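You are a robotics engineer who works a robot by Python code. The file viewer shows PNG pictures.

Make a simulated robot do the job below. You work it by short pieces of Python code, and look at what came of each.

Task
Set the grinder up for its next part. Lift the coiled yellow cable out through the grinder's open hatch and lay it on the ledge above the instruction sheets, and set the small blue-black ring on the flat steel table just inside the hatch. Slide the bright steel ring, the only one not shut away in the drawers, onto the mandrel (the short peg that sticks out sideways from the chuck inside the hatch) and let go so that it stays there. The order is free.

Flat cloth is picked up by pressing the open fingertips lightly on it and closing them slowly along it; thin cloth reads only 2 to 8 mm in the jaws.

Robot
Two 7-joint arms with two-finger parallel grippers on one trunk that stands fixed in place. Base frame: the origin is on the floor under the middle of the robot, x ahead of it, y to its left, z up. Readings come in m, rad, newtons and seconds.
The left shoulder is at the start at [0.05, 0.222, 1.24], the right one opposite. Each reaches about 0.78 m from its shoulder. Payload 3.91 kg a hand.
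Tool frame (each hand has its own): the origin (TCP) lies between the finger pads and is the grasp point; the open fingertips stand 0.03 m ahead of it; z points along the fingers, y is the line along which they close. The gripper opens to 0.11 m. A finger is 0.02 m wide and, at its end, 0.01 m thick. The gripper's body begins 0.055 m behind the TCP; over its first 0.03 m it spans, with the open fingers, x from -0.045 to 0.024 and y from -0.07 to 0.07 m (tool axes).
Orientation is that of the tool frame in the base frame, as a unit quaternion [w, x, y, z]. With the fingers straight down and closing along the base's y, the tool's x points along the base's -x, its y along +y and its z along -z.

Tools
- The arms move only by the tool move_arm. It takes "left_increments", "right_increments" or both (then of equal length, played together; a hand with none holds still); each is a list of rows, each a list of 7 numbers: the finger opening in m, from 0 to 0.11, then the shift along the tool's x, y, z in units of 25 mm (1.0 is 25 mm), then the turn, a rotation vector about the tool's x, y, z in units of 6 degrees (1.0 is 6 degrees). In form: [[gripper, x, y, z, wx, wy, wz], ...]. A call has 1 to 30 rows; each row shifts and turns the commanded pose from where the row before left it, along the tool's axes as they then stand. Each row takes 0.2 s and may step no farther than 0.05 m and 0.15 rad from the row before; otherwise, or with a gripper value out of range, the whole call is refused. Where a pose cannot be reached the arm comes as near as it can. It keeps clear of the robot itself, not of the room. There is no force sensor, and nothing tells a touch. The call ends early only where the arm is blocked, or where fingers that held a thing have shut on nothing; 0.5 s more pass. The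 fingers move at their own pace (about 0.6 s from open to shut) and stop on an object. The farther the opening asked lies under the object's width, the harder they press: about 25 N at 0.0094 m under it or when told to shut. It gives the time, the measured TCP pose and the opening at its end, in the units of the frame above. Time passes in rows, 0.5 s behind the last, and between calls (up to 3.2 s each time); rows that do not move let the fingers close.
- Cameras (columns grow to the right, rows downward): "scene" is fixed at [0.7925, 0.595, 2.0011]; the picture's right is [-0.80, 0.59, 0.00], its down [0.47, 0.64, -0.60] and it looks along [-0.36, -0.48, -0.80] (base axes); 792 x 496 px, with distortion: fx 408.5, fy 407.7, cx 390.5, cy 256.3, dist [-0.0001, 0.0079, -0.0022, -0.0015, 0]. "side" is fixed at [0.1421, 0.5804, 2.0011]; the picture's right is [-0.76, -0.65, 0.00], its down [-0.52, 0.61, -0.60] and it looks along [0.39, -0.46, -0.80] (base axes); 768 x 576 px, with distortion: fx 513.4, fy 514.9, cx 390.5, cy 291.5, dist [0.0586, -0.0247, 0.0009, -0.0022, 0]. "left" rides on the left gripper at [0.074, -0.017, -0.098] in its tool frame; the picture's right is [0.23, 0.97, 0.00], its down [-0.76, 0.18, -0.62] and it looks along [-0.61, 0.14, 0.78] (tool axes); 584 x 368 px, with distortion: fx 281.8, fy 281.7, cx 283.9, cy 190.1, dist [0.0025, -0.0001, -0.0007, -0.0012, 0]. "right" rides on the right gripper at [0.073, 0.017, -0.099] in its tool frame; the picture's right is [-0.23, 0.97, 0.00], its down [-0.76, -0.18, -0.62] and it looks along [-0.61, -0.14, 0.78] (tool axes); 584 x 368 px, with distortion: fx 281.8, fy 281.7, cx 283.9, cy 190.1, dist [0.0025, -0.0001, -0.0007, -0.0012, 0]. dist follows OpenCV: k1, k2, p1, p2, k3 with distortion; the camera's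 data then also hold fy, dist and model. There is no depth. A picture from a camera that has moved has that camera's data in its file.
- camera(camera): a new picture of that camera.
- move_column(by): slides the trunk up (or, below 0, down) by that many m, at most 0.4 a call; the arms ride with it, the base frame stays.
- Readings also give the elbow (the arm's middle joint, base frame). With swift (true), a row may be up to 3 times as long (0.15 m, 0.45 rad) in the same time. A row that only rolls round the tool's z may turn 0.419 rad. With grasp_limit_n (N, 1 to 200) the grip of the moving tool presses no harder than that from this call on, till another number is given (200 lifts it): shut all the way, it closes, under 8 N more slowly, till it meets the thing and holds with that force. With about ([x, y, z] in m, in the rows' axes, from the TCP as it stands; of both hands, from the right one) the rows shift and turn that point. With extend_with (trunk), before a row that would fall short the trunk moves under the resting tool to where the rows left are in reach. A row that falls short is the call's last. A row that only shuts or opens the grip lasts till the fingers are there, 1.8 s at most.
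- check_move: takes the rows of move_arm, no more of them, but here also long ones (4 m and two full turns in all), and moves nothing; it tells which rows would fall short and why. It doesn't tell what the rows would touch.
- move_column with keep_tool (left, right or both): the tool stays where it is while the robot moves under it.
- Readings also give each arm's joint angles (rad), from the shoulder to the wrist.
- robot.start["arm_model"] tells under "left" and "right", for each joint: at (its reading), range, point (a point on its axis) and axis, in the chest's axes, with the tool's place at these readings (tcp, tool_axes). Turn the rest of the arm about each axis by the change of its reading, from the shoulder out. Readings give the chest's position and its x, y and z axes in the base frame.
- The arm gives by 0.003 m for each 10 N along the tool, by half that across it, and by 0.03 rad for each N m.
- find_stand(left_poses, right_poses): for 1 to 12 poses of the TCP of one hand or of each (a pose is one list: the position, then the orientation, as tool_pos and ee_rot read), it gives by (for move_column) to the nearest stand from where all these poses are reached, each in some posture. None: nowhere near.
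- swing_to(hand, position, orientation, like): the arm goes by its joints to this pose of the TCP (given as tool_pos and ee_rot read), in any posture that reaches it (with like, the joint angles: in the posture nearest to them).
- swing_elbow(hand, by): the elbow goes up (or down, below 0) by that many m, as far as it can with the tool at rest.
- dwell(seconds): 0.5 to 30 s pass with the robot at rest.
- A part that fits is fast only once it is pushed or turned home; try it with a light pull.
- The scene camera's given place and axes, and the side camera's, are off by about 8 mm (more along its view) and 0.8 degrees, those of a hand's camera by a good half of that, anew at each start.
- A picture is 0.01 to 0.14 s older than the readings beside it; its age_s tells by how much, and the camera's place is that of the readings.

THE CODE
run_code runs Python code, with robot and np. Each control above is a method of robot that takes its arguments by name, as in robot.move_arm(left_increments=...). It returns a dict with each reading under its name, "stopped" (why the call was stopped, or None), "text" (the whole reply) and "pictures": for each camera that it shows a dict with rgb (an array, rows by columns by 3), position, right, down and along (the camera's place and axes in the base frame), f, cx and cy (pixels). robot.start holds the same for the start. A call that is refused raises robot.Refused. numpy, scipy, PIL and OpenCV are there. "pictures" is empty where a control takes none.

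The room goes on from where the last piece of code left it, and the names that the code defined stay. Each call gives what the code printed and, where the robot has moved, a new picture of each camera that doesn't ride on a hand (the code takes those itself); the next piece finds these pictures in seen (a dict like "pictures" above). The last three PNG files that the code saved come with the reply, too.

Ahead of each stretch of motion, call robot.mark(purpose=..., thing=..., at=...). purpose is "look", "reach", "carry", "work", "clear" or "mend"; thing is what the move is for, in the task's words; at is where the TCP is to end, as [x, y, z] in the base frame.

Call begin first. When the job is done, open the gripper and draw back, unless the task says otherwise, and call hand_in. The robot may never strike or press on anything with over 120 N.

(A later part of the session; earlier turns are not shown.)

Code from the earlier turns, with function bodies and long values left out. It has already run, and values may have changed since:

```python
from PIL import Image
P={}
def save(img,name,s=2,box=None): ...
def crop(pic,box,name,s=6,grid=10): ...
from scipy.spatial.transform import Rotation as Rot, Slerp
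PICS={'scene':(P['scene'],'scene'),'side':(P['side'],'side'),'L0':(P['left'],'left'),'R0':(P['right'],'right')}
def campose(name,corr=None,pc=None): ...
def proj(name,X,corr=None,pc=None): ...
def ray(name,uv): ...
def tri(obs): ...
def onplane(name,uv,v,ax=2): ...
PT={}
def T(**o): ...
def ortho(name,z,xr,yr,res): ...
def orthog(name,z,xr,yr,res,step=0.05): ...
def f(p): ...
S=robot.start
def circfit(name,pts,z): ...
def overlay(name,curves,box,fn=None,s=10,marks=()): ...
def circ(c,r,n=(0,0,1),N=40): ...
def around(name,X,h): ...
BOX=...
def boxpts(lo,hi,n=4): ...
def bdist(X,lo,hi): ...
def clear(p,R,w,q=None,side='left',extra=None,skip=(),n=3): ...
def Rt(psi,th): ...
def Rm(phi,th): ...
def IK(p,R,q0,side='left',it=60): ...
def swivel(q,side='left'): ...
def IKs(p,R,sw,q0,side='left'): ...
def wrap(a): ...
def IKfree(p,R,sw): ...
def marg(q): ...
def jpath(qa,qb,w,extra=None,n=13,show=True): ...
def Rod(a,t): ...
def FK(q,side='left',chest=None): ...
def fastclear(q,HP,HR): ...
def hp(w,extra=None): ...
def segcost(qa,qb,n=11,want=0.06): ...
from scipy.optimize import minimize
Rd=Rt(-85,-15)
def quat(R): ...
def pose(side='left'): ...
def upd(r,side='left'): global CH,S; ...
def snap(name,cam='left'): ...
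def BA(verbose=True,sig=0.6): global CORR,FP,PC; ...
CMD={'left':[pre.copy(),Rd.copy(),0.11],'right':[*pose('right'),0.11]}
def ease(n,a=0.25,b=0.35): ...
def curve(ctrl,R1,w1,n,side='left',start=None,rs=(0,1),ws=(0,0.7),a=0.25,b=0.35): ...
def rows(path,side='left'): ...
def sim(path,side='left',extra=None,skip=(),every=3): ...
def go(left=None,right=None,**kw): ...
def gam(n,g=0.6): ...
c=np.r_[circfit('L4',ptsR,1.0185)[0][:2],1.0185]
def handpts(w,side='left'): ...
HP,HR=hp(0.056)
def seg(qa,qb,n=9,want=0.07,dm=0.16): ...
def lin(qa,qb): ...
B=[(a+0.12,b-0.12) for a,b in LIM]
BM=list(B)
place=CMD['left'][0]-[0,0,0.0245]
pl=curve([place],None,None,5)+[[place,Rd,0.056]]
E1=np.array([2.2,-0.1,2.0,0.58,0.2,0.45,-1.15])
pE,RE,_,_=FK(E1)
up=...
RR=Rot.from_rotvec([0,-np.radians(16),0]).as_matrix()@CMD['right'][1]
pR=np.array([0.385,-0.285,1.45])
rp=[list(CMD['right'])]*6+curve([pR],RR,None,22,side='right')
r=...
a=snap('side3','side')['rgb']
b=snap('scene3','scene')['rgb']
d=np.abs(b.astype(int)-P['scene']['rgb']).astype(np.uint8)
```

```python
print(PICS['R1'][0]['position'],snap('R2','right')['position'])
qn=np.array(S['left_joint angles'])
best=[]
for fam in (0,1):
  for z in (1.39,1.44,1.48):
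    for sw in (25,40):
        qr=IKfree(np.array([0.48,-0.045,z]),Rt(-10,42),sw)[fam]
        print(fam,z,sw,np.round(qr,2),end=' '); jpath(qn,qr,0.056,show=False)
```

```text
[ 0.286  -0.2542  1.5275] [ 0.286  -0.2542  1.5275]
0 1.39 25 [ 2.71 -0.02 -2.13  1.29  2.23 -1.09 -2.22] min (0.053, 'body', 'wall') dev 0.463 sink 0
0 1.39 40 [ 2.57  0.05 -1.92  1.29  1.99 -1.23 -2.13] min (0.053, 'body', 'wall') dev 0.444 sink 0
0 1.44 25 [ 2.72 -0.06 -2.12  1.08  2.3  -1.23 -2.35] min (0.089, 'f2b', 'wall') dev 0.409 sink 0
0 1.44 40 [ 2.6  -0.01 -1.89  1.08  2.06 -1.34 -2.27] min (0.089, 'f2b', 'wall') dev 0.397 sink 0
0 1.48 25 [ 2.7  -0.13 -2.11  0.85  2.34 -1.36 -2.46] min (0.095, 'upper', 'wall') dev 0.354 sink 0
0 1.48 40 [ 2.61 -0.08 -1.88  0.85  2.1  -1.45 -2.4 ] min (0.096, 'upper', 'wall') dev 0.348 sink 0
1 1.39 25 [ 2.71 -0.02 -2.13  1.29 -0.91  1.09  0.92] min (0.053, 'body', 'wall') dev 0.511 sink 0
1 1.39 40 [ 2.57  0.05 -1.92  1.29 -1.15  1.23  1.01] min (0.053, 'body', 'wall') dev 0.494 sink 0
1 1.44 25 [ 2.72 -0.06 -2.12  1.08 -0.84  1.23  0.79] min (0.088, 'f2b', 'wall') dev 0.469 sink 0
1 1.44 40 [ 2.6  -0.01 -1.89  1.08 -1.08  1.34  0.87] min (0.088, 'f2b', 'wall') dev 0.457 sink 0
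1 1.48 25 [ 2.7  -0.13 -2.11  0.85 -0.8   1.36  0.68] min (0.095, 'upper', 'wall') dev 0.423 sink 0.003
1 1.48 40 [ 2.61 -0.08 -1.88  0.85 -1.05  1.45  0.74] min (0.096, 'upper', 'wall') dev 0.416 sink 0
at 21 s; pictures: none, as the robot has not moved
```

```python
BL=np.array([b[0] for b in BOX.values()]);BH=np.array([b[1] for b in BOX.values()])
Rg=Rt(-10,42); preg=np.array([0.487,-0.048,1.385]); qr=IKfree(preg,Rg,35)[1]; print(qr)
B2=list(B);B2[2]=(-2.35,-1.8);B2[3]=(0.45,2);B2[5]=(0.3,1.8);B2[4]=(-2.2,1)
s=minimize(lambda v:seg(qn,v,n=11,want=0.1,dm=0.15)+lin(v,qr),[2.3,0.1,-2.0,0.5,-0.5,0.3,0.3],bounds=B2,method='L-BFGS-B',options=dict(maxiter=40))
print(s.fun,np.round(s.x,2)); jpath(qn,s.x,0.056,n=7); E2=s.x
out=[]
for x0 in ([2.2,0.1,-1.5,0.4,-0.3,0.2,0.2],[2.1,0.1,-1.2,0.5,1.0,-0.3,-0.6]):
    s=minimize(lambda v:seg(qn,v,n=11,want=0.1,dm=0.15)+seg(v,qr,n=11,want=0.06,dm=0.15),x0,bounds=BM,method='L-BFGS-B',options=dict(maxiter=40))
    print(s.fun,np.round(s.x,2)); out.append((s.fun,s.x))
M=min(out,key=lambda a:a[0])[1]; jpath(qn,M,0.056,n=7); jpath(M,qr,0.056,n=9)
```

```text
[ 2.6049  0.0122 -2.0039  1.2727 -1.0776  1.172   0.9775]
1.3663365899784692 [ 2.19  0.24 -1.8   0.45  1.    0.51 -1.85]
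  [0.68 0.45 1.52] [ 0.7  0.7 -0. ] el [0.33 0.25 1.33] (0.102, 'upper', 'wall')
  [0.63 0.42 1.63] [0.6 0.7 0.4] el [0.33 0.25 1.35] (0.108, 'upper', 'wall')
  [0.59 0.36 1.71] [0.4 0.6 0.7] el [0.32 0.26 1.37] (0.111, 'fore', 'wall')
  [0.57 0.28 1.76] [0.3 0.3 0.9] el [0.31 0.26 1.38] (0.111, 'fore', 'wall')
  [0.57 0.2  1.76] [ 0.2 -0.   1. ] el [0.31 0.26 1.39] (0.114, 'fore', 'wall')
  [0.59 0.15 1.73] [ 0.3 -0.4  0.9] el [0.3  0.27 1.4 ] (0.122, 'fore', 'wall')
  [0.64 0.15 1.68] [ 0.5 -0.5  0.7] el [0.29 0.28 1.41] (0.137, 'fore', 'wall')
min (0.102, 'upper', 'wall') dev 0.151 sink 0
1.1894262731659273 [ 1.92  0.23 -1.38  0.3   0.67  1.81  0.17]
1.1841947260494665 [ 1.92  0.23 -1.42  0.3   0.64  1.7  -0.61]
  [0.68 0.45 1.52] [ 0.7  0.7 -0. ] el [0.33 0.25 1.33] (0.102, 'upper', 'wall')
  [0.64 0.45 1.56] [0.5 0.9 0.2] el [0.33 0.25 1.34] (0.107, 'upper', 'wall')
  [0.58 0.43 1.61] [0.2 0.9 0.4] el [0.33 0.26 1.34] (0.11, 'fore', 'wall')
  [0.54 0.38 1.65] [-0.1  0.7  0.7] el [0.33 0.26 1.34] (0.108, 'fore', 'wall')
  [0.51 0.29 1.66] [-0.4  0.3  0.9] el [0.33 0.27 1.35] (0.11, 'fore', 'wall')
  [0.5  0.21 1.63] [-0.5 -0.2  0.9] el [0.33 0.27 1.34] (0.114, 'wrist', 'bbox')
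  [0.51 0.15 1.56] [-0.4 -0.7  0.6] el [0.33 0.28 1.34] (0.1, 'body', 'bbox')
min (0.1, 'body', 'bbox') dev 0.149 sink 0
  [0.51 0.15 1.56] [-0.4 -0.7  0.6] el [0.33 0.28 1.34] (0.1, 'body', 'bbox')
  [0.49 0.07 1.55] [-0.4 -0.8  0.3] el [0.32 0.27 1.37] (0.078, 'body', 'wall')
  [0.47 0.   1.53] [-0.4 -0.9  0. ] el [0.31 0.26 1.39] (0.073, 'body', 'wall')
  [ 0.46 -0.04  1.49] [-0.3 -0.9 -0.3] el [0.3  0.26 1.41] (0.068, 'body', 'wall')
  [ 0.45 -0.07  1.45] [-0.2 -0.8 -0.6] el [0.28 0.25 1.43] (0.067, 'body', 'wall')
  [ 0.45 -0.07  1.42] [ 0.  -0.7 -0.8] el [0.27 0.24 1.45] (0.065, 'body', 'wall')
  [ 0.46 -0.07  1.39] [ 0.2 -0.5 -0.9] el [0.25 0.23 1.46] (0.062, 'body', 'wall')
  [ 0.47 -0.06  1.38] [ 0.5 -0.3 -0.8] el [0.23 0.22 1.48] (0.057, 'body', 'wall')
  [ 0.49 -0.05  1.38] [ 0.7 -0.1 -0.7] el [0.21 0.22 1.49] (0.053, 'body', 'wall')
min (0.053, 'body', 'wall') dev 0.083 sink 0.001
at 21 s; pictures: none, as the robot has not moved
```

```python
def angl(qa,qb,n=9):
    Rs=[FK(qa+t*(qb-qa))[1] for t in np.linspace(0,1,n)]
    return sum(np.arccos(np.clip((np.trace(a.T@b)-1)/2,-1,1)) for a,b in zip(Rs,Rs[1:]))
BM[3]=(0.5,2); out=[]
for x0 in ([1.95,0.23,-1.42,0.5,0.6,1.0,-0.3],[2.0,0.2,-1.3,0.5,0.5,0.0,-0.4],[2.2,0.1,-1.8,0.5,-0.6,0.3,0.4]):
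    s=minimize(lambda v:seg(qn,v,n=9,want=0.1,dm=0.15)+seg(v,qr,n=9,want=0.06,dm=0.15)+0.12*(angl(qn,v)+angl(v,qr)),x0,bounds=BM,method='L-BFGS-B',options=dict(maxiter=30))
    print(s.fun,np.round(s.x,2),angl(qn,s.x),angl(s.x,qr)); out.append((s.fun,s.x))
M=min(out,key=lambda a:a[0])[1]; jpath(qn,M,0.056,n=7); jpath(M,qr,0.056,n=9)
```

```text
1.8618620391177774 [ 1.91  0.35 -1.53  0.5   1.    1.17 -0.04] 2.370504778146642 2.7568003434308577
1.864472889513296 [ 1.88  0.34 -1.39  0.5   0.85  1.22  0.08] 2.4312684677745535 2.7379491751424623
1.9197612130572992 [ 1.83  0.4  -1.13  0.5   0.65  1.21  0.86] 2.5499455562640314 2.912590656406223
  [0.68 0.45 1.52] [ 0.7  0.7 -0. ] el [0.33 0.25 1.33] (0.102, 'upper', 'wall')
  [0.64 0.46 1.58] [0.5 0.8 0.2] el [0.33 0.26 1.34] (0.112, 'upper', 'wall')
  [0.6  0.43 1.64] [0.3 0.8 0.5] el [0.33 0.27 1.34] (0.121, 'upper', 'wall')
  [0.57 0.38 1.68] [0.1 0.6 0.8] el [0.33 0.28 1.34] (0.125, 'fore', 'wall')
  [0.55 0.31 1.69] [-0.   0.3  1. ] el [0.33 0.29 1.34] (0.128, 'fore', 'wall')
  [0.56 0.24 1.66] [-0.1 -0.1  1. ] el [0.32 0.3  1.34] (0.128, 'wrist', 'bbox')
  [0.59 0.19 1.6 ] [ 0.  -0.5  0.9] el [0.32 0.32 1.34] (0.1, 'body', 'bbox')
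min (0.1, 'body', 'bbox') dev 0.15 sink 0
  [0.59 0.19 1.6 ] [ 0.  -0.5  0.9] el [0.32 0.32 1.34] (0.1, 'body', 'bbox')
  [0.56 0.09 1.59] [-0.1 -0.8  0.6] el [0.31 0.3  1.36] (0.071, 'cam', 'bbox')
  [0.52 0.01 1.56] [-0.2 -0.9  0.3] el [0.31 0.29 1.38] (0.072, 'cam', 'bbox')
  [ 0.49 -0.04  1.52] [-0.2 -1.  -0. ] el [0.3  0.28 1.4 ] (0.07, 'body', 'wall')
  [ 0.47 -0.08  1.47] [-0.1 -0.9 -0.4] el [0.28 0.27 1.43] (0.067, 'body', 'wall')
  [ 0.46 -0.09  1.43] [ 0.  -0.8 -0.6] el [0.27 0.25 1.44] (0.066, 'body', 'wall')
  [ 0.46 -0.08  1.4 ] [ 0.2 -0.6 -0.8] el [0.25 0.24 1.46] (0.064, 'body', 'wall')
  [ 0.47 -0.07  1.38] [ 0.4 -0.3 -0.8] el [0.23 0.23 1.48] (0.059, 'body', 'wall')
  [ 0.49 -0.05  1.38] [ 0.7 -0.1 -0.7] el [0.21 0.22 1.49] (0.053, 'body', 'wall')
min (0.053, 'body', 'wall') dev 0.104 sink 0.004
at 21 s; pictures: none, as the robot has not moved
```

```python
def swing(p,R,like):
    r=robot.swing_to(hand='left',position=np.array(p).tolist(),orientation=quat(R),like=np.array(like).tolist()); upd(r)
    CMD['left']=[np.array(p),R,CMD['left'][2]]; pp,RR=pose(); print('err mm',np.round((pp-p)*1000,1),np.round(np.degrees(Rot.from_matrix(RR@R.T).as_rotvec()),2))
    return r
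def minclear(qa,qb,n=15): return min(fastclear(qa+t*(qb-qa),HP,HR)[0] for t in np.linspace(0,1,n))
robot.mark(purpose='reach',thing='bright steel ring',at=[0.50,-0.05,1.30])
pM,RM,_,_=FK(M)
r=swing(pM,RM,M)
qn=np.array(S['left_joint angles']); c=minclear(qn,qr); print(c)
if not r['stopped'] and c>0.04:
    r=swing(preg,Rg,qr)
    save(snap('L6')['rgb'],'a.png',2); print(proj('L6',PT['steel']))
```

```text
Traceback (most recent call last):
  File "code33", line 9, in <module>
    r=swing(pM,RM,M)
  File "code33", line 3, in swing
    r=robot.swing_to(hand='left',position=np.array(p).tolist(),orientation=quat(R),like=np.array(like).tolist()); upd(r)
Refused: it found no way there; nothing moved
at 21 s; pictures: scene, side
```

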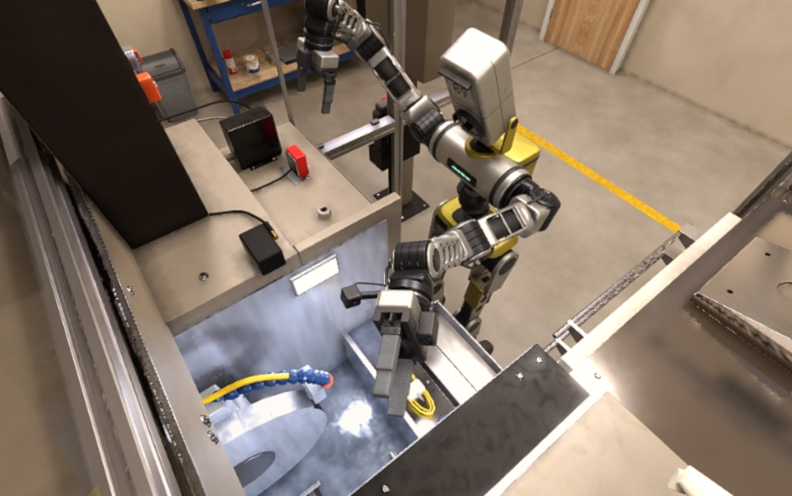

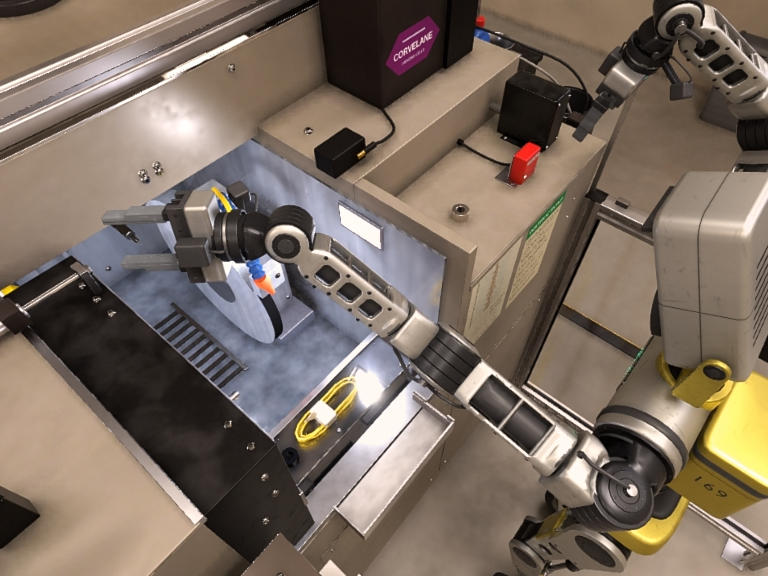

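```python
print(robot.find_stand(left_poses=[list(pM)+quat(RM)])['text'])
BM[3]=(0.62,2); out=[]
for x0 in ([1.95,0.3,-1.2,0.62,1.0,1.0,-0.3],[1.9,0.3,-1.0,0.62,1.5,-0.8,-0.8],[2.0,0.3,-1.4,0.62,2.0,0.3,-0.8]):
    s=minimize(lambda v:seg(qn,v,n=9,want=0.1,dm=0.09)+seg(v,qr,n=9,want=0.06,dm=0.1)+0.12*(angl(qn,v)+angl(v,qr)),x0,bounds=BM,method='L-BFGS-B',options=dict(maxiter=30))
    print(s.fun,np.round(s.x,2),angl(qn,s.x),angl(s.x,qr)); out.append((s.fun,s.x))
M=min(out,key=lambda a:a[0])[1]; jpath(qn,M,0.056,n=7); jpath(M,qr,0.056,n=9)
```

```text
by: None
2.050230064512801 [ 2.42  0.24 -2.45  0.62  2.07  1.01 -0.16] 2.0891563273954383 2.90668868208186
2.0922386664862644 [ 2.4   0.4  -2.23  0.62  1.74  0.93 -0.68] 2.3824768126696636 2.770095440585671
2.048003922907335 [ 2.41  0.22 -2.45  0.62  2.09  1.08 -0.17] 2.086853428797876 2.932990334162399
  [0.68 0.45 1.52] [ 0.7  0.7 -0. ] el [0.33 0.25 1.33] (0.102, 'upper', 'wall')
  [0.62 0.4  1.64] [0.6 0.7 0.3] el [0.32 0.25 1.36] (0.107, 'upper', 'wall')
  [0.56 0.33 1.73] [0.4 0.7 0.6] el [0.31 0.25 1.38] (0.107, 'fore', 'wall')
  [0.52 0.25 1.77] [0.2 0.5 0.9] el [0.3  0.25 1.4 ] (0.107, 'fore', 'wall')
  [0.51 0.18 1.78] [0.1 0.2 1. ] el [0.29 0.26 1.42] (0.11, 'fore', 'wall')
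  [0.52 0.15 1.76] [ 0.  -0.1  1. ] el [0.27 0.27 1.43] (0.124, 'fore', 'wall')
  [0.54 0.17 1.74] [ 0.1 -0.4  0.9] el [0.26 0.28 1.45] (0.155, 'fore', 'wall')
min (0.102, 'upper', 'wall') dev 0.096 sink 0
  [0.54 0.17 1.74] [ 0.1 -0.4  0.9] el [0.26 0.28 1.45] (0.155, 'fore', 'wall')
  [0.52 0.07 1.7 ] [ 0.  -0.7  0.7] el [0.25 0.28 1.45] (0.141, 'fore', 'wall')
  [ 0.5  -0.    1.64] [-0.  -0.9  0.4] el [0.25 0.27 1.46] (0.128, 'fore', 'wall')
  [ 0.47 -0.06  1.57] [-0.1 -1.   0. ] el [0.24 0.26 1.47] (0.114, 'body', 'wall')
  [ 0.46 -0.08  1.5 ] [-0.1 -0.9 -0.3] el [0.24 0.25 1.47] (0.088, 'body', 'wall')
  [ 0.45 -0.09  1.43] [ 0.  -0.8 -0.6] el [0.23 0.24 1.48] (0.069, 'body', 'wall')
  [ 0.46 -0.07  1.39] [ 0.2 -0.6 -0.8] el [0.22 0.23 1.48] (0.057, 'body', 'wall')
  [ 0.47 -0.06  1.37] [ 0.4 -0.3 -0.9] el [0.22 0.23 1.49] (0.05, 'body', 'wall')
  [ 0.49 -0.05  1.38] [ 0.7 -0.1 -0.7] el [0.21 0.22 1.49] (0.053, 'body', 'wall')
min (0.05, 'body', 'wall') dev 0.109 sink 0.011
at 21 s; pictures: scene, side
```

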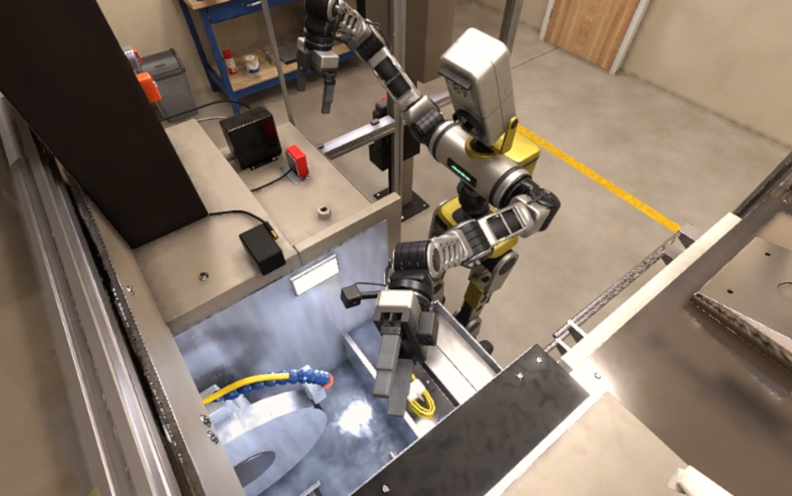

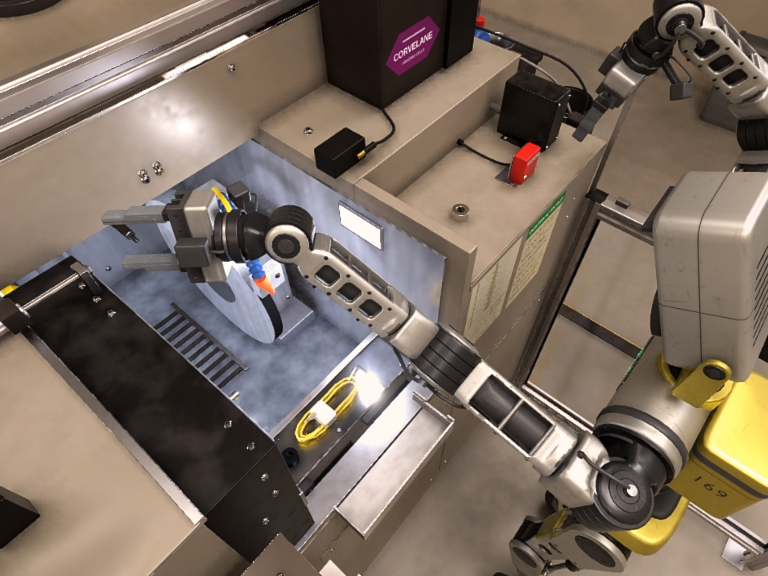

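```python
CH=[0,0,1.241]
for j4 in (0.5,0.56,0.62,0.7):
    Mx=np.array([1.95,0.36,-1.6,j4,1.1,1.2,-0.04]); p_,R_,J_,_=FK(Mx)
    print(j4,p_,np.linalg.norm(J_[5]-J_[1]),robot.find_stand(left_poses=[list(map(float,p_))+quat(R_)])['text']); jpath(qn,Mx,0.056,show=False); jpath(Mx,qr,0.056,show=False)
print(robot.find_stand(left_poses=[list(map(float,preg))+quat(Rg)])['text'])
print(FK(qn)[0],pE)
```

```text
0.5 [0.5814 0.1946 1.6149] 0.577259318600088 by: None
min (0.094, 'upper', 'wall') dev 0.145 sink 0
min (0.062, 'body', 'wall') dev 0.105 sink 0.005
0.56 [0.5749 0.1741 1.6118] 0.5738182757456112 by: None
min (0.094, 'upper', 'wall') dev 0.156 sink 0
min (0.062, 'body', 'wall') dev 0.104 sink 0.006
0.62 [0.5672 0.1541 1.6083] 0.5698609832972851 by: None
min (0.083, 'cam', 'bbox') dev 0.166 sink 0
min (0.062, 'body', 'wall') dev 0.103 sink 0.008
0.7 [0.5553 0.1282 1.6029] 0.563787765737165 by: None
min (0.064, 'cam', 'bbox') dev 0.179 sink 0
min (0.062, 'body', 'wall') dev 0.103 sink 0.011
by: 0.0
[0.6822 0.4442 1.5154] [0.6822 0.4429 1.5165]
at 21 s; pictures: scene, side
```

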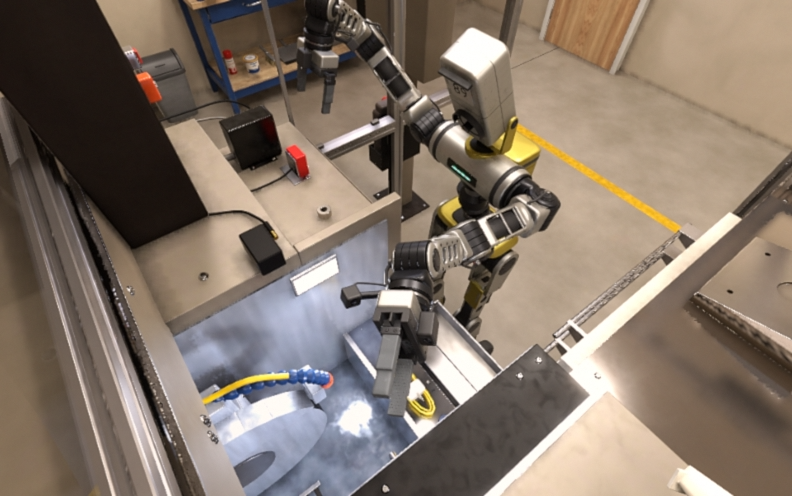

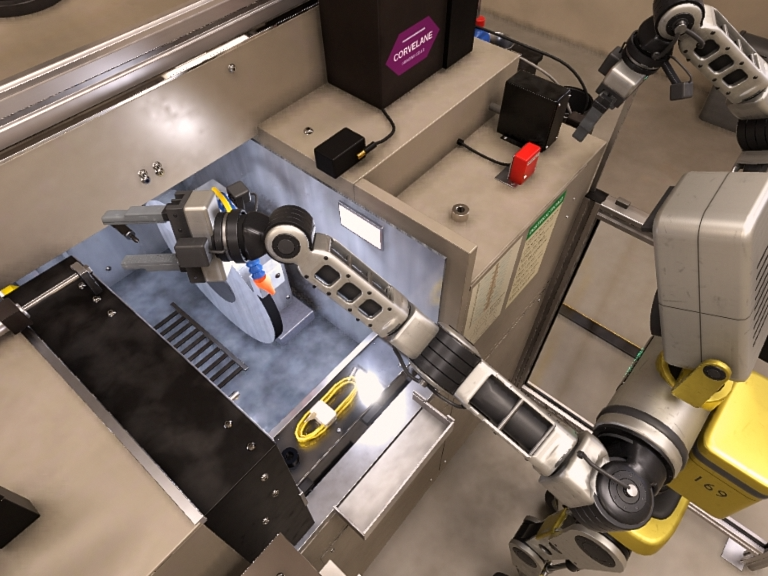

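```python
def fs(p,R): return robot.find_stand(left_poses=[list(map(float,p))+quat(R)])['text']
for z in (1.4,1.5,1.55,1.58,1.6,1.65,1.7):
    print(z,fs([0.5,0.19,z],R_),'|',fs([0.55,0.3,z],RE),'|',fs([0.55,0.2,z],Rt(0,90)))
```

```text
1.4 by: 0.0 | by: 0.0 | by: 0.0
1.5 by: 0.0 | by: 0.0 | by: 0.0
1.55 by: 0.0 | by: 0.0 | by: 0.0
1.58 by: 0.0 | by: 0.0 | by: 0.0
1.6 by: 0.0 | by: 0.0 | by: 0.0
1.65 by: 0.0 | by: 0.0 | by: 0.0
1.7 by: None | by: None | by: 0.0
at 21 s; pictures: scene, side
```

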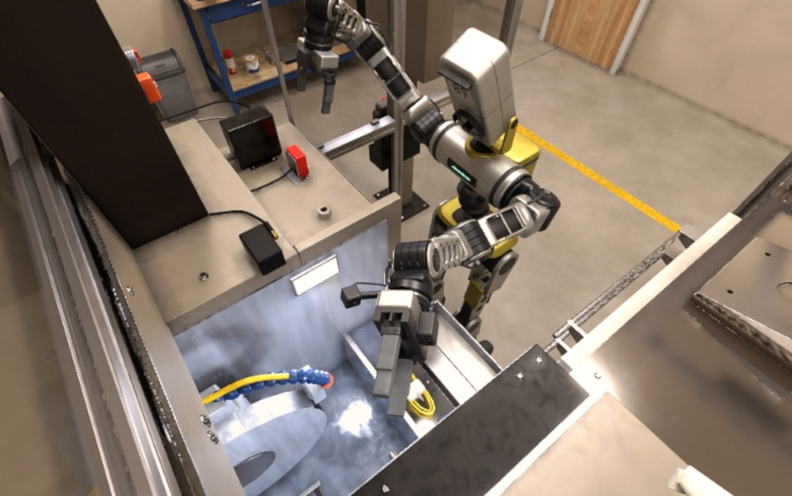

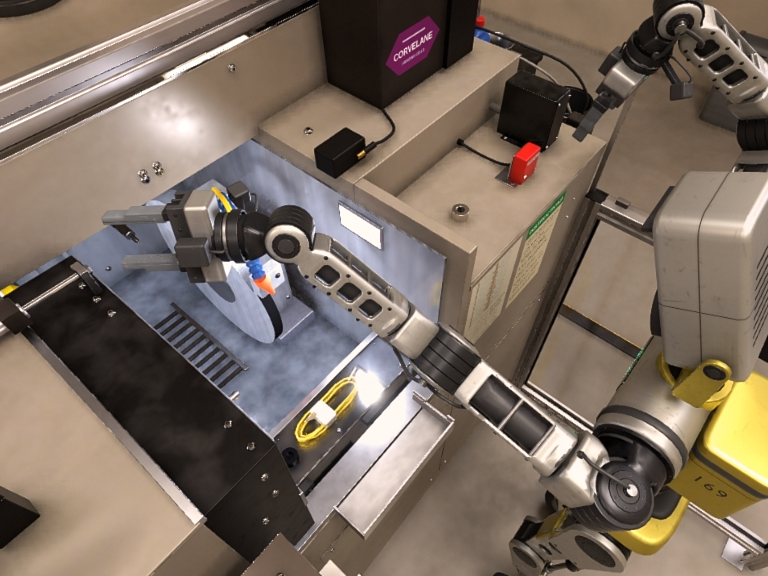

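```python
BM[3]=(0.92,2); out=[]
for x0 in ([1.85,0.5,-1.2,0.92,1.0,1.0,-0.3],[1.8,0.4,-0.8,0.92,1.0,-0.6,-0.4],[2.2,0.4,-2.0,0.92,1.5,0.3,-0.3]):
    s=minimize(lambda v:seg(qn,v,n=9,want=0.1,dm=0.12)+seg(v,qr,n=9,want=0.06,dm=0.12)+0.12*(angl(qn,v)+angl(v,qr)),x0,bounds=BM,method='L-BFGS-B',options=dict(maxiter=30))
    print(s.fun,np.round(s.x,2),angl(qn,s.x),angl(s.x,qr)); out.append((s.fun,s.x))
M=min(out,key=lambda a:a[0])[1]; jpath(qn,M,0.056,n=7); jpath(M,qr,0.056,n=9)
pM,RM,_,_=FK(M); print(fs(pM,RM))
```

```text
2.1309815935823857 [ 2.16  0.7  -1.75  0.92  1.62  1.15 -0.19] 2.052454653119011 3.1679553509569187
2.5331203736922574 [ 1.37  0.5  -0.53  0.92  0.24  0.69 -0.81] 2.509567598133963 2.9513625671531742
2.1314273814491753 [ 2.15  0.7  -1.75  0.92  1.62  1.16 -0.26] 2.0490857673749607 3.1749528840425665
  [0.68 0.44 1.52] [ 0.7  0.7 -0. ] el [0.33 0.24 1.33] (0.094, 'upper', 'wall')
  [0.6  0.47 1.62] [0.5 0.8 0.3] el [0.32 0.27 1.35] (0.121, 'upper', 'wall')
  [0.52 0.46 1.7 ] [0.2 0.8 0.5] el [0.31 0.29 1.36] (0.148, 'upper', 'wall')
  [0.47 0.42 1.75] [0.  0.7 0.7] el [0.3  0.32 1.37] (0.159, 'upper', 'door')
  [0.45 0.37 1.76] [-0.1  0.4  0.9] el [0.29 0.34 1.37] (0.142, 'upper', 'handles')
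  [0.46 0.34 1.74] [-0.1  0.1  1. ] el [0.27 0.37 1.37] (0.124, 'upper', 'handles')
  [0.5  0.33 1.68] [-0.  -0.2  1. ] el [0.25 0.4  1.37] (0.098, 'fore', 'door')
min (0.094, 'upper', 'wall') dev 0.124 sink 0
  [0.5  0.33 1.68] [-0.  -0.2  1. ] el [0.25 0.4  1.37] (0.098, 'fore', 'door')
  [0.48 0.2  1.68] [-0.1 -0.5  0.8] el [0.26 0.38 1.39] (0.13, 'upper', 'handles')
  [0.45 0.09 1.64] [-0.2 -0.8  0.6] el [0.26 0.36 1.41] (0.142, 'body', 'wall')
  [0.43 0.01 1.58] [-0.3 -0.9  0.2] el [0.26 0.33 1.43] (0.108, 'body', 'wall')
  [ 0.42 -0.04  1.51] [-0.2 -1.  -0.2] el [0.25 0.31 1.44] (0.081, 'body', 'wall')
  [ 0.42 -0.07  1.45] [-0.1 -0.8 -0.5] el [0.24 0.28 1.46] (0.063, 'body', 'wall')
  [ 0.44 -0.07  1.4 ] [ 0.1 -0.6 -0.8] el [0.23 0.26 1.47] (0.056, 'body', 'wall')
  [ 0.46 -0.07  1.38] [ 0.4 -0.4 -0.8] el [0.22 0.23 1.48] (0.056, 'body', 'wall')
  [ 0.49 -0.06  1.39] [ 0.7 -0.1 -0.7] el [0.21 0.21 1.49] (0.062, 'body', 'wall')
min (0.056, 'body', 'wall') dev 0.129 sink 0.005
by: 0.0
at 21 s; pictures: scene, side
```

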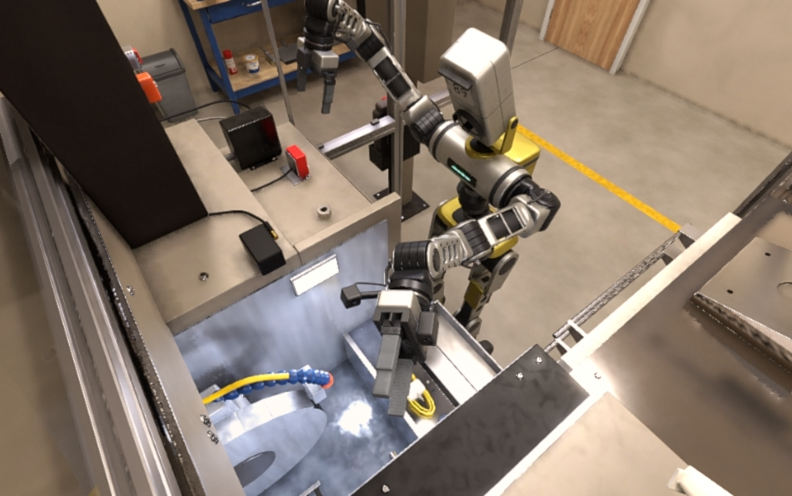

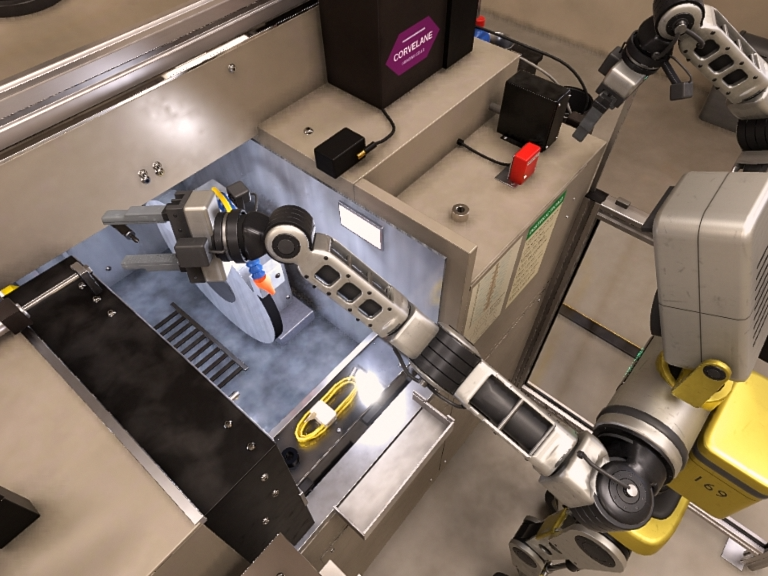

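```python
BM[3]=(0.88,2)
s=minimize(lambda v:seg(qn,v,n=9,want=0.095,dm=0.165)+seg(v,qr,n=9,want=0.06,dm=0.16)+0.12*(angl(qn,v)+angl(v,qr)),[1.85,0.5,-1.2,0.9,1.0,1.0,-0.3],bounds=BM,method='L-BFGS-B',options=dict(maxiter=30))
M2=s.x; print(np.round(M2,2),s.fun); jpath(qn,M2,0.056,n=5); jpath(M2,qr,0.056,n=7)
robot.mark(purpose='reach',thing='bright steel ring',at=[0.50,-0.05,1.30])
ok=False
for Mx in (M2,M):
    if min(minclear(qn,Mx),minclear(Mx,qr))<0.05: continue
    try:
        r=swing(*FK(Mx)[:2],Mx); ok=True; break
    except robot.Refused as e: print(e)
if ok:
    qn=np.array(S['left_joint angles']); c=minclear(qn,qr); print(c)
    if not r['stopped'] and c>0.04:
        r=swing(preg,Rg,qr)
        save(snap('L6')['rgb'],'a.png',2); print(proj('L6',PT['steel']))
```

```text
[ 1.63  0.45 -0.91  0.88  0.61  0.93 -0.09] 1.9345182379700436
  [0.68 0.44 1.52] [ 0.7  0.7 -0. ] el [0.33 0.24 1.33] (0.094, 'upper', 'wall')
  [0.6  0.48 1.59] [0.4 0.9 0.4] el [0.33 0.26 1.32] (0.116, 'upper', 'wall')
  [0.55 0.43 1.65] [0.1 0.7 0.7] el [0.33 0.29 1.3 ] (0.139, 'upper', 'wall')
  [0.54 0.32 1.66] [-0.1  0.2  1. ] el [0.33 0.31 1.29] (0.128, 'upper', 'handles')
  [0.57 0.2  1.58] [ 0.  -0.4  0.9] el [0.32 0.34 1.27] (0.095, 'cam', 'bbox')
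min (0.094, 'upper', 'wall') dev 0.167 sink 0
  [0.57 0.2  1.58] [ 0.  -0.4  0.9] el [0.32 0.34 1.27] (0.095, 'cam', 'bbox')
  [0.51 0.06 1.59] [-0.2 -0.8  0.6] el [0.32 0.32 1.31] (0.071, 'wrist', 'wall')
  [ 0.45 -0.05  1.55] [-0.3 -0.9  0.2] el [0.32 0.29 1.35] (0.063, 'fore', 'wall')
  [ 0.42 -0.11  1.48] [-0.2 -0.9 -0.2] el [0.3  0.27 1.4 ] (0.058, 'fore', 'wall')
  [ 0.42 -0.13  1.42] [ 0.  -0.8 -0.6] el [0.28 0.25 1.43] (0.071, 'fore', 'wall')
  [ 0.45 -0.11  1.38] [ 0.3 -0.5 -0.8] el [0.25 0.23 1.47] (0.055, 'f1', 'red')
  [ 0.49 -0.06  1.39] [ 0.7 -0.1 -0.7] el [0.21 0.21 1.49] (0.062, 'body', 'wall')
min (0.055, 'f1', 'red') dev 0.133 sink 0.006
it found no way there; nothing moved
t 25.3 stopped stopped (right hand): the arm was blocked; the commanded pose is now the measured one pos [0.4759, 0.3409, 1.7197] w 0.0559 q [2.07, 0.63, -1.391, 0.881, 1.578, 1.075, -0.335] elbow [0.2687, 0.3827, 1.3634] chest [-0.0003, 0.0032, 1.2406]
err mm [-24.8  14.6  37.3] [-10.98  -4.48  -0.25]
0.05853533976727534
at 25 s; pictures: scene, side
```

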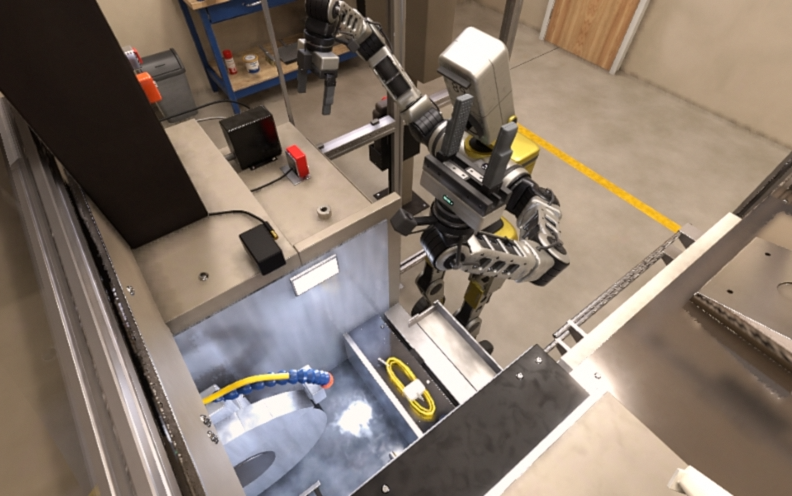

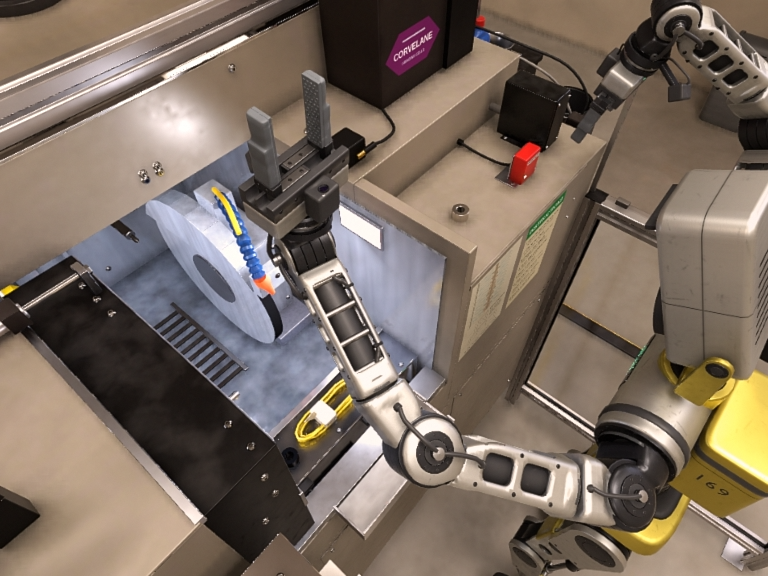

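```python
print(r['text'])
print('ledge end',onplane('R1',(97,73),1.268),onplane('scene',(289,122),1.268),onplane('side',(605,139),1.268))
snap('side4','side');snap('scene4','scene');snap('R3','right')
crop(PICS['scene4'][0],(240,0,480,230),'a.png',5)
crop(PICS['side4'][0],(490,0,768,300),'b.png',4)
for x in (0.36,0.38,0.4): print(x,onplane('scene',(266,5),x,0),onplane('scene',(291,120),x,0),onplane('side',(515,400),x,0),onplane('side',(597,197),x,0))
print(onplane('R1',(10,195),0.385,0),onplane('R1',(120,10),0.385,0))
```

```text
time_s: 25.3
left_tool_pos: [0.4759, 0.3409, 1.7197]
left_ee_rot: [0.998, -0.013, -0.062, 0.024]
left_grip_width: 0.0559
left_joint angles: [2.07, 0.63, -1.391, 0.881, 1.578, 1.075, -0.335]
left_elbow: [0.2687, 0.3827, 1.3634]
right_tool_pos: [0.3853, -0.2667, 1.4517]
right_ee_rot: [0.138, -0.001, 0.99, -0.004]
right_grip_width: 0.1099
right_joint angles: [2.78, 0.698, -2.021, 1.316, -0.951, 1.936, -2.573]
right_elbow: [0.1425, -0.3987, 1.4629]
trunk travel left (down, up): [-0.483, 0.0]
chest position: [-0.0003, 0.0032, 1.2406]
chest axes: [[1.0, -0.0001, 0.0006], [0.0001, 1.0, -0.0035], [-0.0006, 0.0035, 1.0]]
stopped (right hand): the arm was blocked; the commanded pose is now the measured one
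ledge end [ 0.403  -0.4493  1.268 ] [ 0.4042 -0.4405  1.268 ] [ 0.4067 -0.4513  1.268 ]
0.36 [ 0.36   -0.5283  1.5501] [ 0.36   -0.5362  1.2039] [ 0.36   -0.4436 -0.0133] [ 0.36   -0.3916  1.1662]
0.38 [ 0.38   -0.4764  1.5712] [ 0.38   -0.4839  1.241 ] [ 0.38   -0.5382 -0.1985] [ 0.38   -0.4814  1.0896]
0.4 [ 0.4    -0.4245  1.5923] [ 0.4    -0.4317  1.2781] [ 0.4    -0.6327 -0.3838] [ 0.4    -0.5712  1.0129]
[ 0.385  -0.4306  1.4282] [ 0.385  -0.4387  1.179 ]
at 25 s; pictures: a.png, b.png
```

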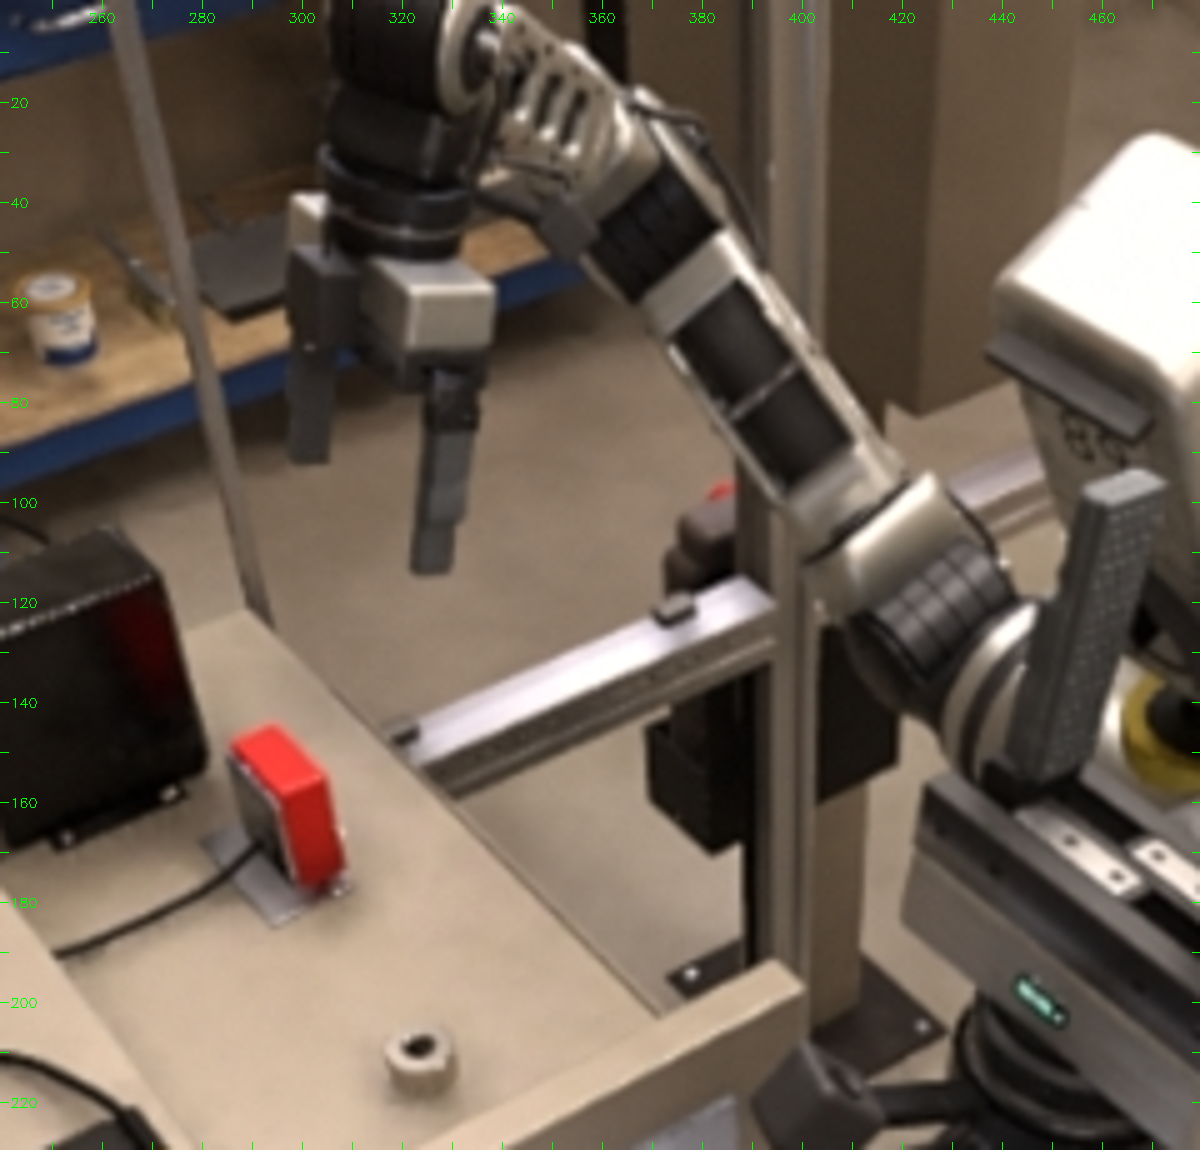

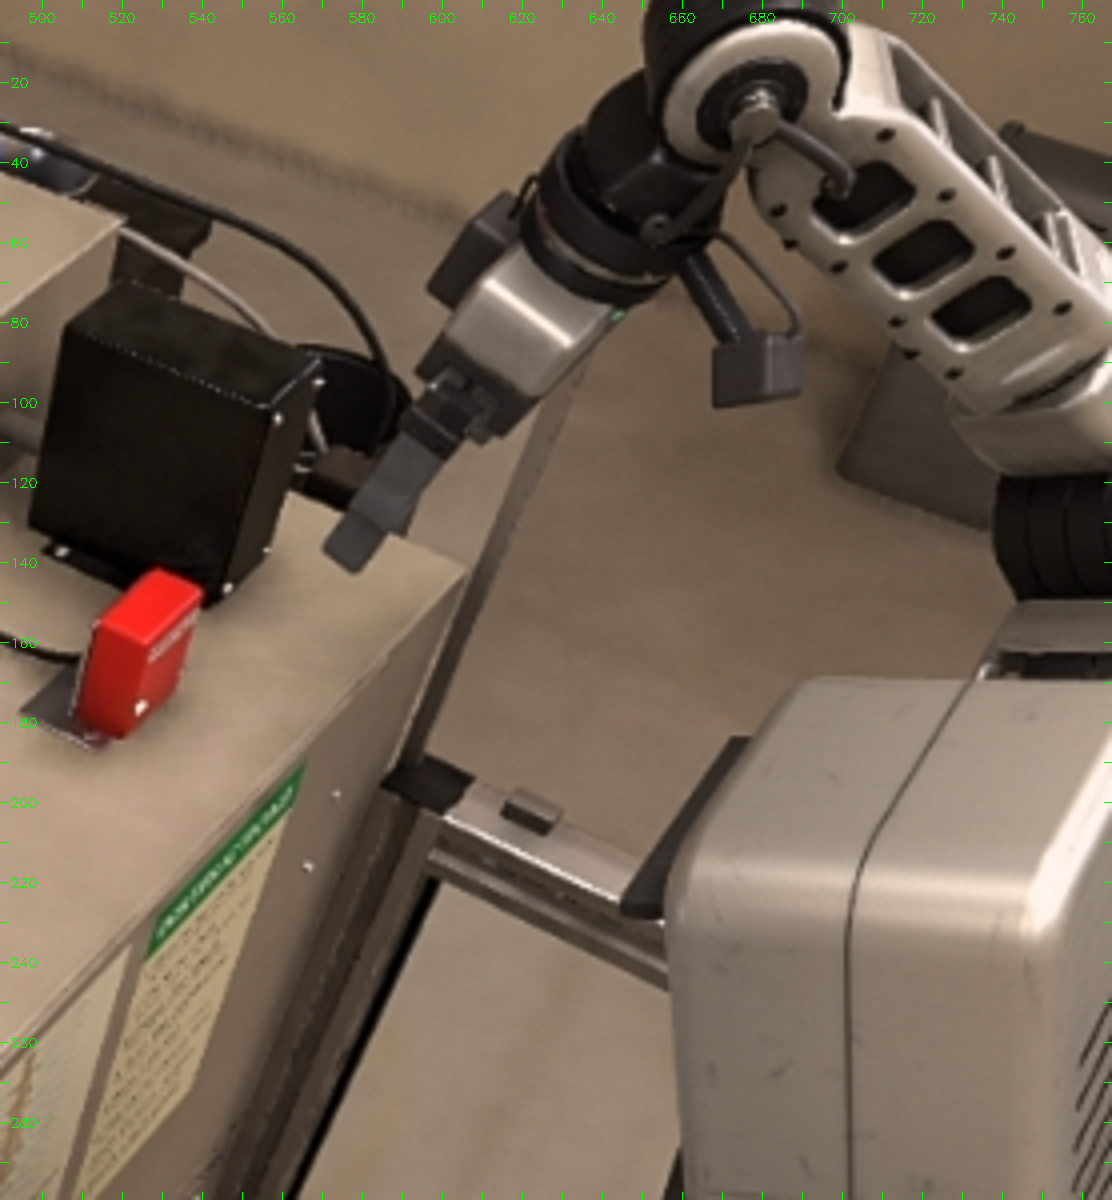

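```python
BOX['fence']=((-1.0,-0.5,0.0),(0.41,-0.44,2.2))
qR=np.array(S['right_joint angles']); pr,Rr_,J,_=FK(qR,'right'); print(swivel(qR,'right'),J[3])
for sw in (-45,-35,-25,-15):
    q,e=IKs(pr,Rr_,sw,qR,'right'); print(sw,np.round(q,2),round(e,4),np.round(FK(q,'right')[2][3],3))
robot.mark(purpose='mend',thing='right elbow off the guard panel',at=list(S['right_tool_pos']))
r=robot.swing_elbow(hand='right',by=0.045); upd(r,'right'); print(r['text'])
```

```text
-78.12634846225974 [ 0.1426 -0.3965  1.4616]
-45 [ 2.97  0.59 -2.38  1.31 -0.75  1.79 -2.71] 0.0003 [ 0.108 -0.372  1.49 ]
-35 [ 2.97  0.59 -2.38  1.31 -0.74  1.79 -2.71] 0.0006 [ 0.108 -0.372  1.49 ]
-25 [ 2.97  0.58 -2.39  1.31 -0.74  1.79 -2.71] 0.0008 [ 0.108 -0.372  1.49 ]
-15 [ 2.97  0.58 -2.39  1.31 -0.74  1.79 -2.71] 0.001 [ 0.109 -0.371  1.49 ]
t 26.2 stopped stopped (right hand): the arm was blocked; the commanded pose is now the measured one pos [0.3866, -0.2659, 1.4512] w 0.1099 q [2.787, 0.693, -2.033, 1.316, -0.944, 1.927, -2.576] elbow [0.142, -0.3965, 1.4645] chest [0.0006, 0.0024, 1.2413]
time_s: 26.2
left_tool_pos: [0.475, 0.339, 1.7187]
left_ee_rot: [0.998, -0.013, -0.062, 0.024]
left_grip_width: 0.0559
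left_joint angles: [2.068, 0.632, -1.391, 0.885, 1.578, 1.077, -0.335]
left_elbow: [0.2687, 0.3827, 1.3634]
right_tool_pos: [0.3866, -0.2659, 1.4512]
right_ee_rot: [0.138, -0.001, 0.99, -0.004]
right_grip_width: 0.1099
right_joint angles: [2.787, 0.693, -2.033, 1.316, -0.944, 1.927, -2.576]
right_elbow: [0.142, -0.3965, 1.4645]
right hand out of reach, approached as far as the arm can: row 1
trunk travel left (down, up): [-0.483, 0.0]
chest position: [0.0006, 0.0024, 1.2413]
chest axes: [[1.0, 0.0, 0.0005], [0.0, 1.0, -0.0027], [-0.0005, 0.0027, 1.0]]
stopped (right hand): the arm was blocked; the commanded pose is now the measured one
at 26 s; pictures: scene, side
```

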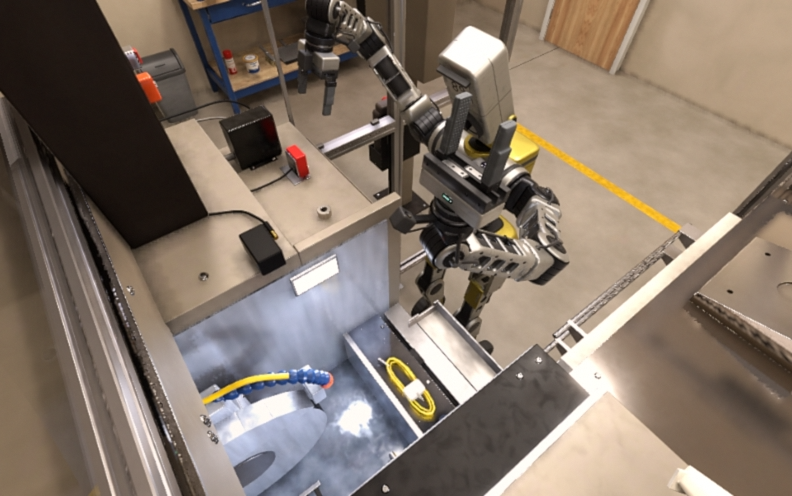

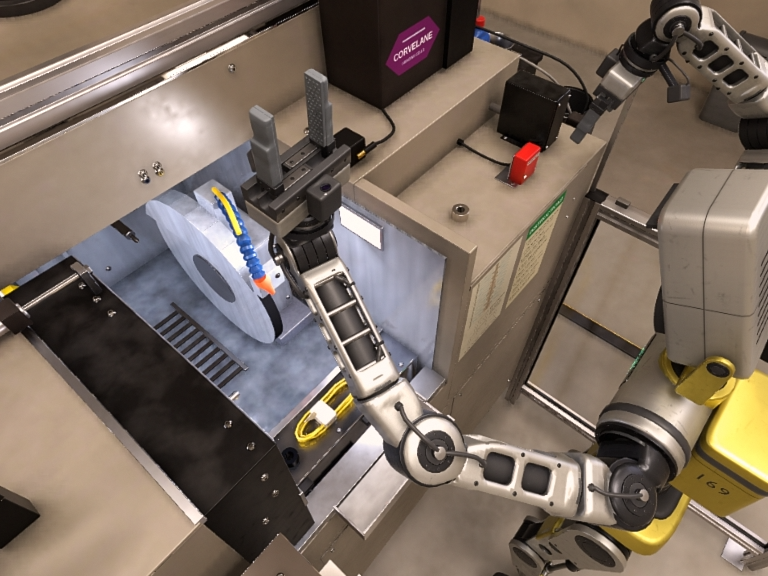

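```python
CMD['right']=[*pose('right'),0.11]; CMD['left']=[*pose('left'),0.056]
RR=Rot.from_rotvec([0,-np.radians(22),0]).as_matrix()@CMD['right'][1]
rp=curve([[0.395,-0.238,1.465],[0.47,-0.24,1.55]],RR,None,9,side='right',a=0.15)
q=np.array(S['right_joint angles'])
for p,R,w in rp:
    q,e=IK(p,R,q,'right'); print(np.round(q,2),round(e,4),np.round(FK(q,'right')[2][3],3),clear(p,R,w,q,'right',n=2))
print(robot.check_move(right_increments=rows(rp,'right'))['text'])
def armcloud(q,w,side):
    p,R,J,_=FK(q,side); h=handpts(w,side); t=np.linspace(0,1,8)[:,None]
    X=np.vstack([p+v@R.T for v,r in h.values()]+[J[3]+t*(J[5]-J[3])]); r=np.concatenate([[r]*len(v) for v,r in h.values()]+[[0.05]*8]); return X,r
def armarm(ql,qr_,w=0.056):
    A,a=armcloud(ql,w,'left');B_,b=armcloud(qr_,0.11,'right'); return (np.linalg.norm(A[:,None]-B_,axis=2)-a[:,None]-b).min()
qn=np.array(S['left_joint angles'])
print([round(armarm(qn+t*(qr-qn),q),3) for t in np.linspace(0,1,11)]); jpath(qn,qr,0.056,show=False)
```

```text
[ 2.79  0.68 -2.03  1.32 -0.95  1.91 -2.56] 0.0 [ 0.142 -0.393  1.466] [(-0.009, 'upper', 'fence'), (0.002, 'fore', 'fence')]
[ 2.79  0.64 -2.02  1.27 -0.97  1.88 -2.57] 0.0 [ 0.146 -0.382  1.473] [(0.002, 'upper', 'fence'), (0.013, 'fore', 'fence')]
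[ 2.78  0.59 -2.01  1.2  -1.    1.85 -2.6 ] 0.0 [ 0.15  -0.372  1.478] [(0.012, 'upper', 'fence'), (0.023, 'fore', 'fence')]
[ 2.77  0.56 -2.    1.13 -1.02  1.83 -2.63] 0.0 [ 0.154 -0.361  1.483] [(0.023, 'upper', 'fence'), (0.034, 'fore', 'fence')]
[ 2.76  0.52 -2.    1.06 -1.05  1.8  -2.67] 0.0 [ 0.158 -0.351  1.486] [(0.033, 'upper', 'fence'), (0.044, 'fore', 'fence')]
[ 2.75  0.48 -1.99  0.98 -1.08  1.77 -2.71] 0.0 [ 0.163 -0.341  1.49 ] [(0.043, 'upper', 'fence'), (0.054, 'fore', 'fence')]
[ 2.73  0.45 -1.99  0.91 -1.1   1.74 -2.75] 0.0 [ 0.167 -0.332  1.492] [(0.052, 'upper', 'fence'), (0.063, 'fore', 'fence')]
[ 2.73  0.43 -1.99  0.87 -1.11  1.73 -2.77] 0.0 [ 0.17  -0.327  1.493] [(0.057, 'upper', 'fence'), (0.068, 'fore', 'fence')]
[ 2.72  0.42 -1.99  0.85 -1.11  1.72 -2.77] 0.0 [ 0.171 -0.325  1.493] [(0.059, 'upper', 'fence'), (0.07, 'fore', 'fence')]
every row is in reach
[np.float64(0.432), np.float64(0.353), np.float64(0.262), np.float64(0.173), np.float64(0.112), np.float64(0.078), np.float64(0.077), np.float64(0.078), np.float64(0.079), np.float64(0.084), np.float64(0.085)]
min (0.06, 'body', 'wall') dev 0.172 sink 0.003
at 26 s; pictures: scene, side
```

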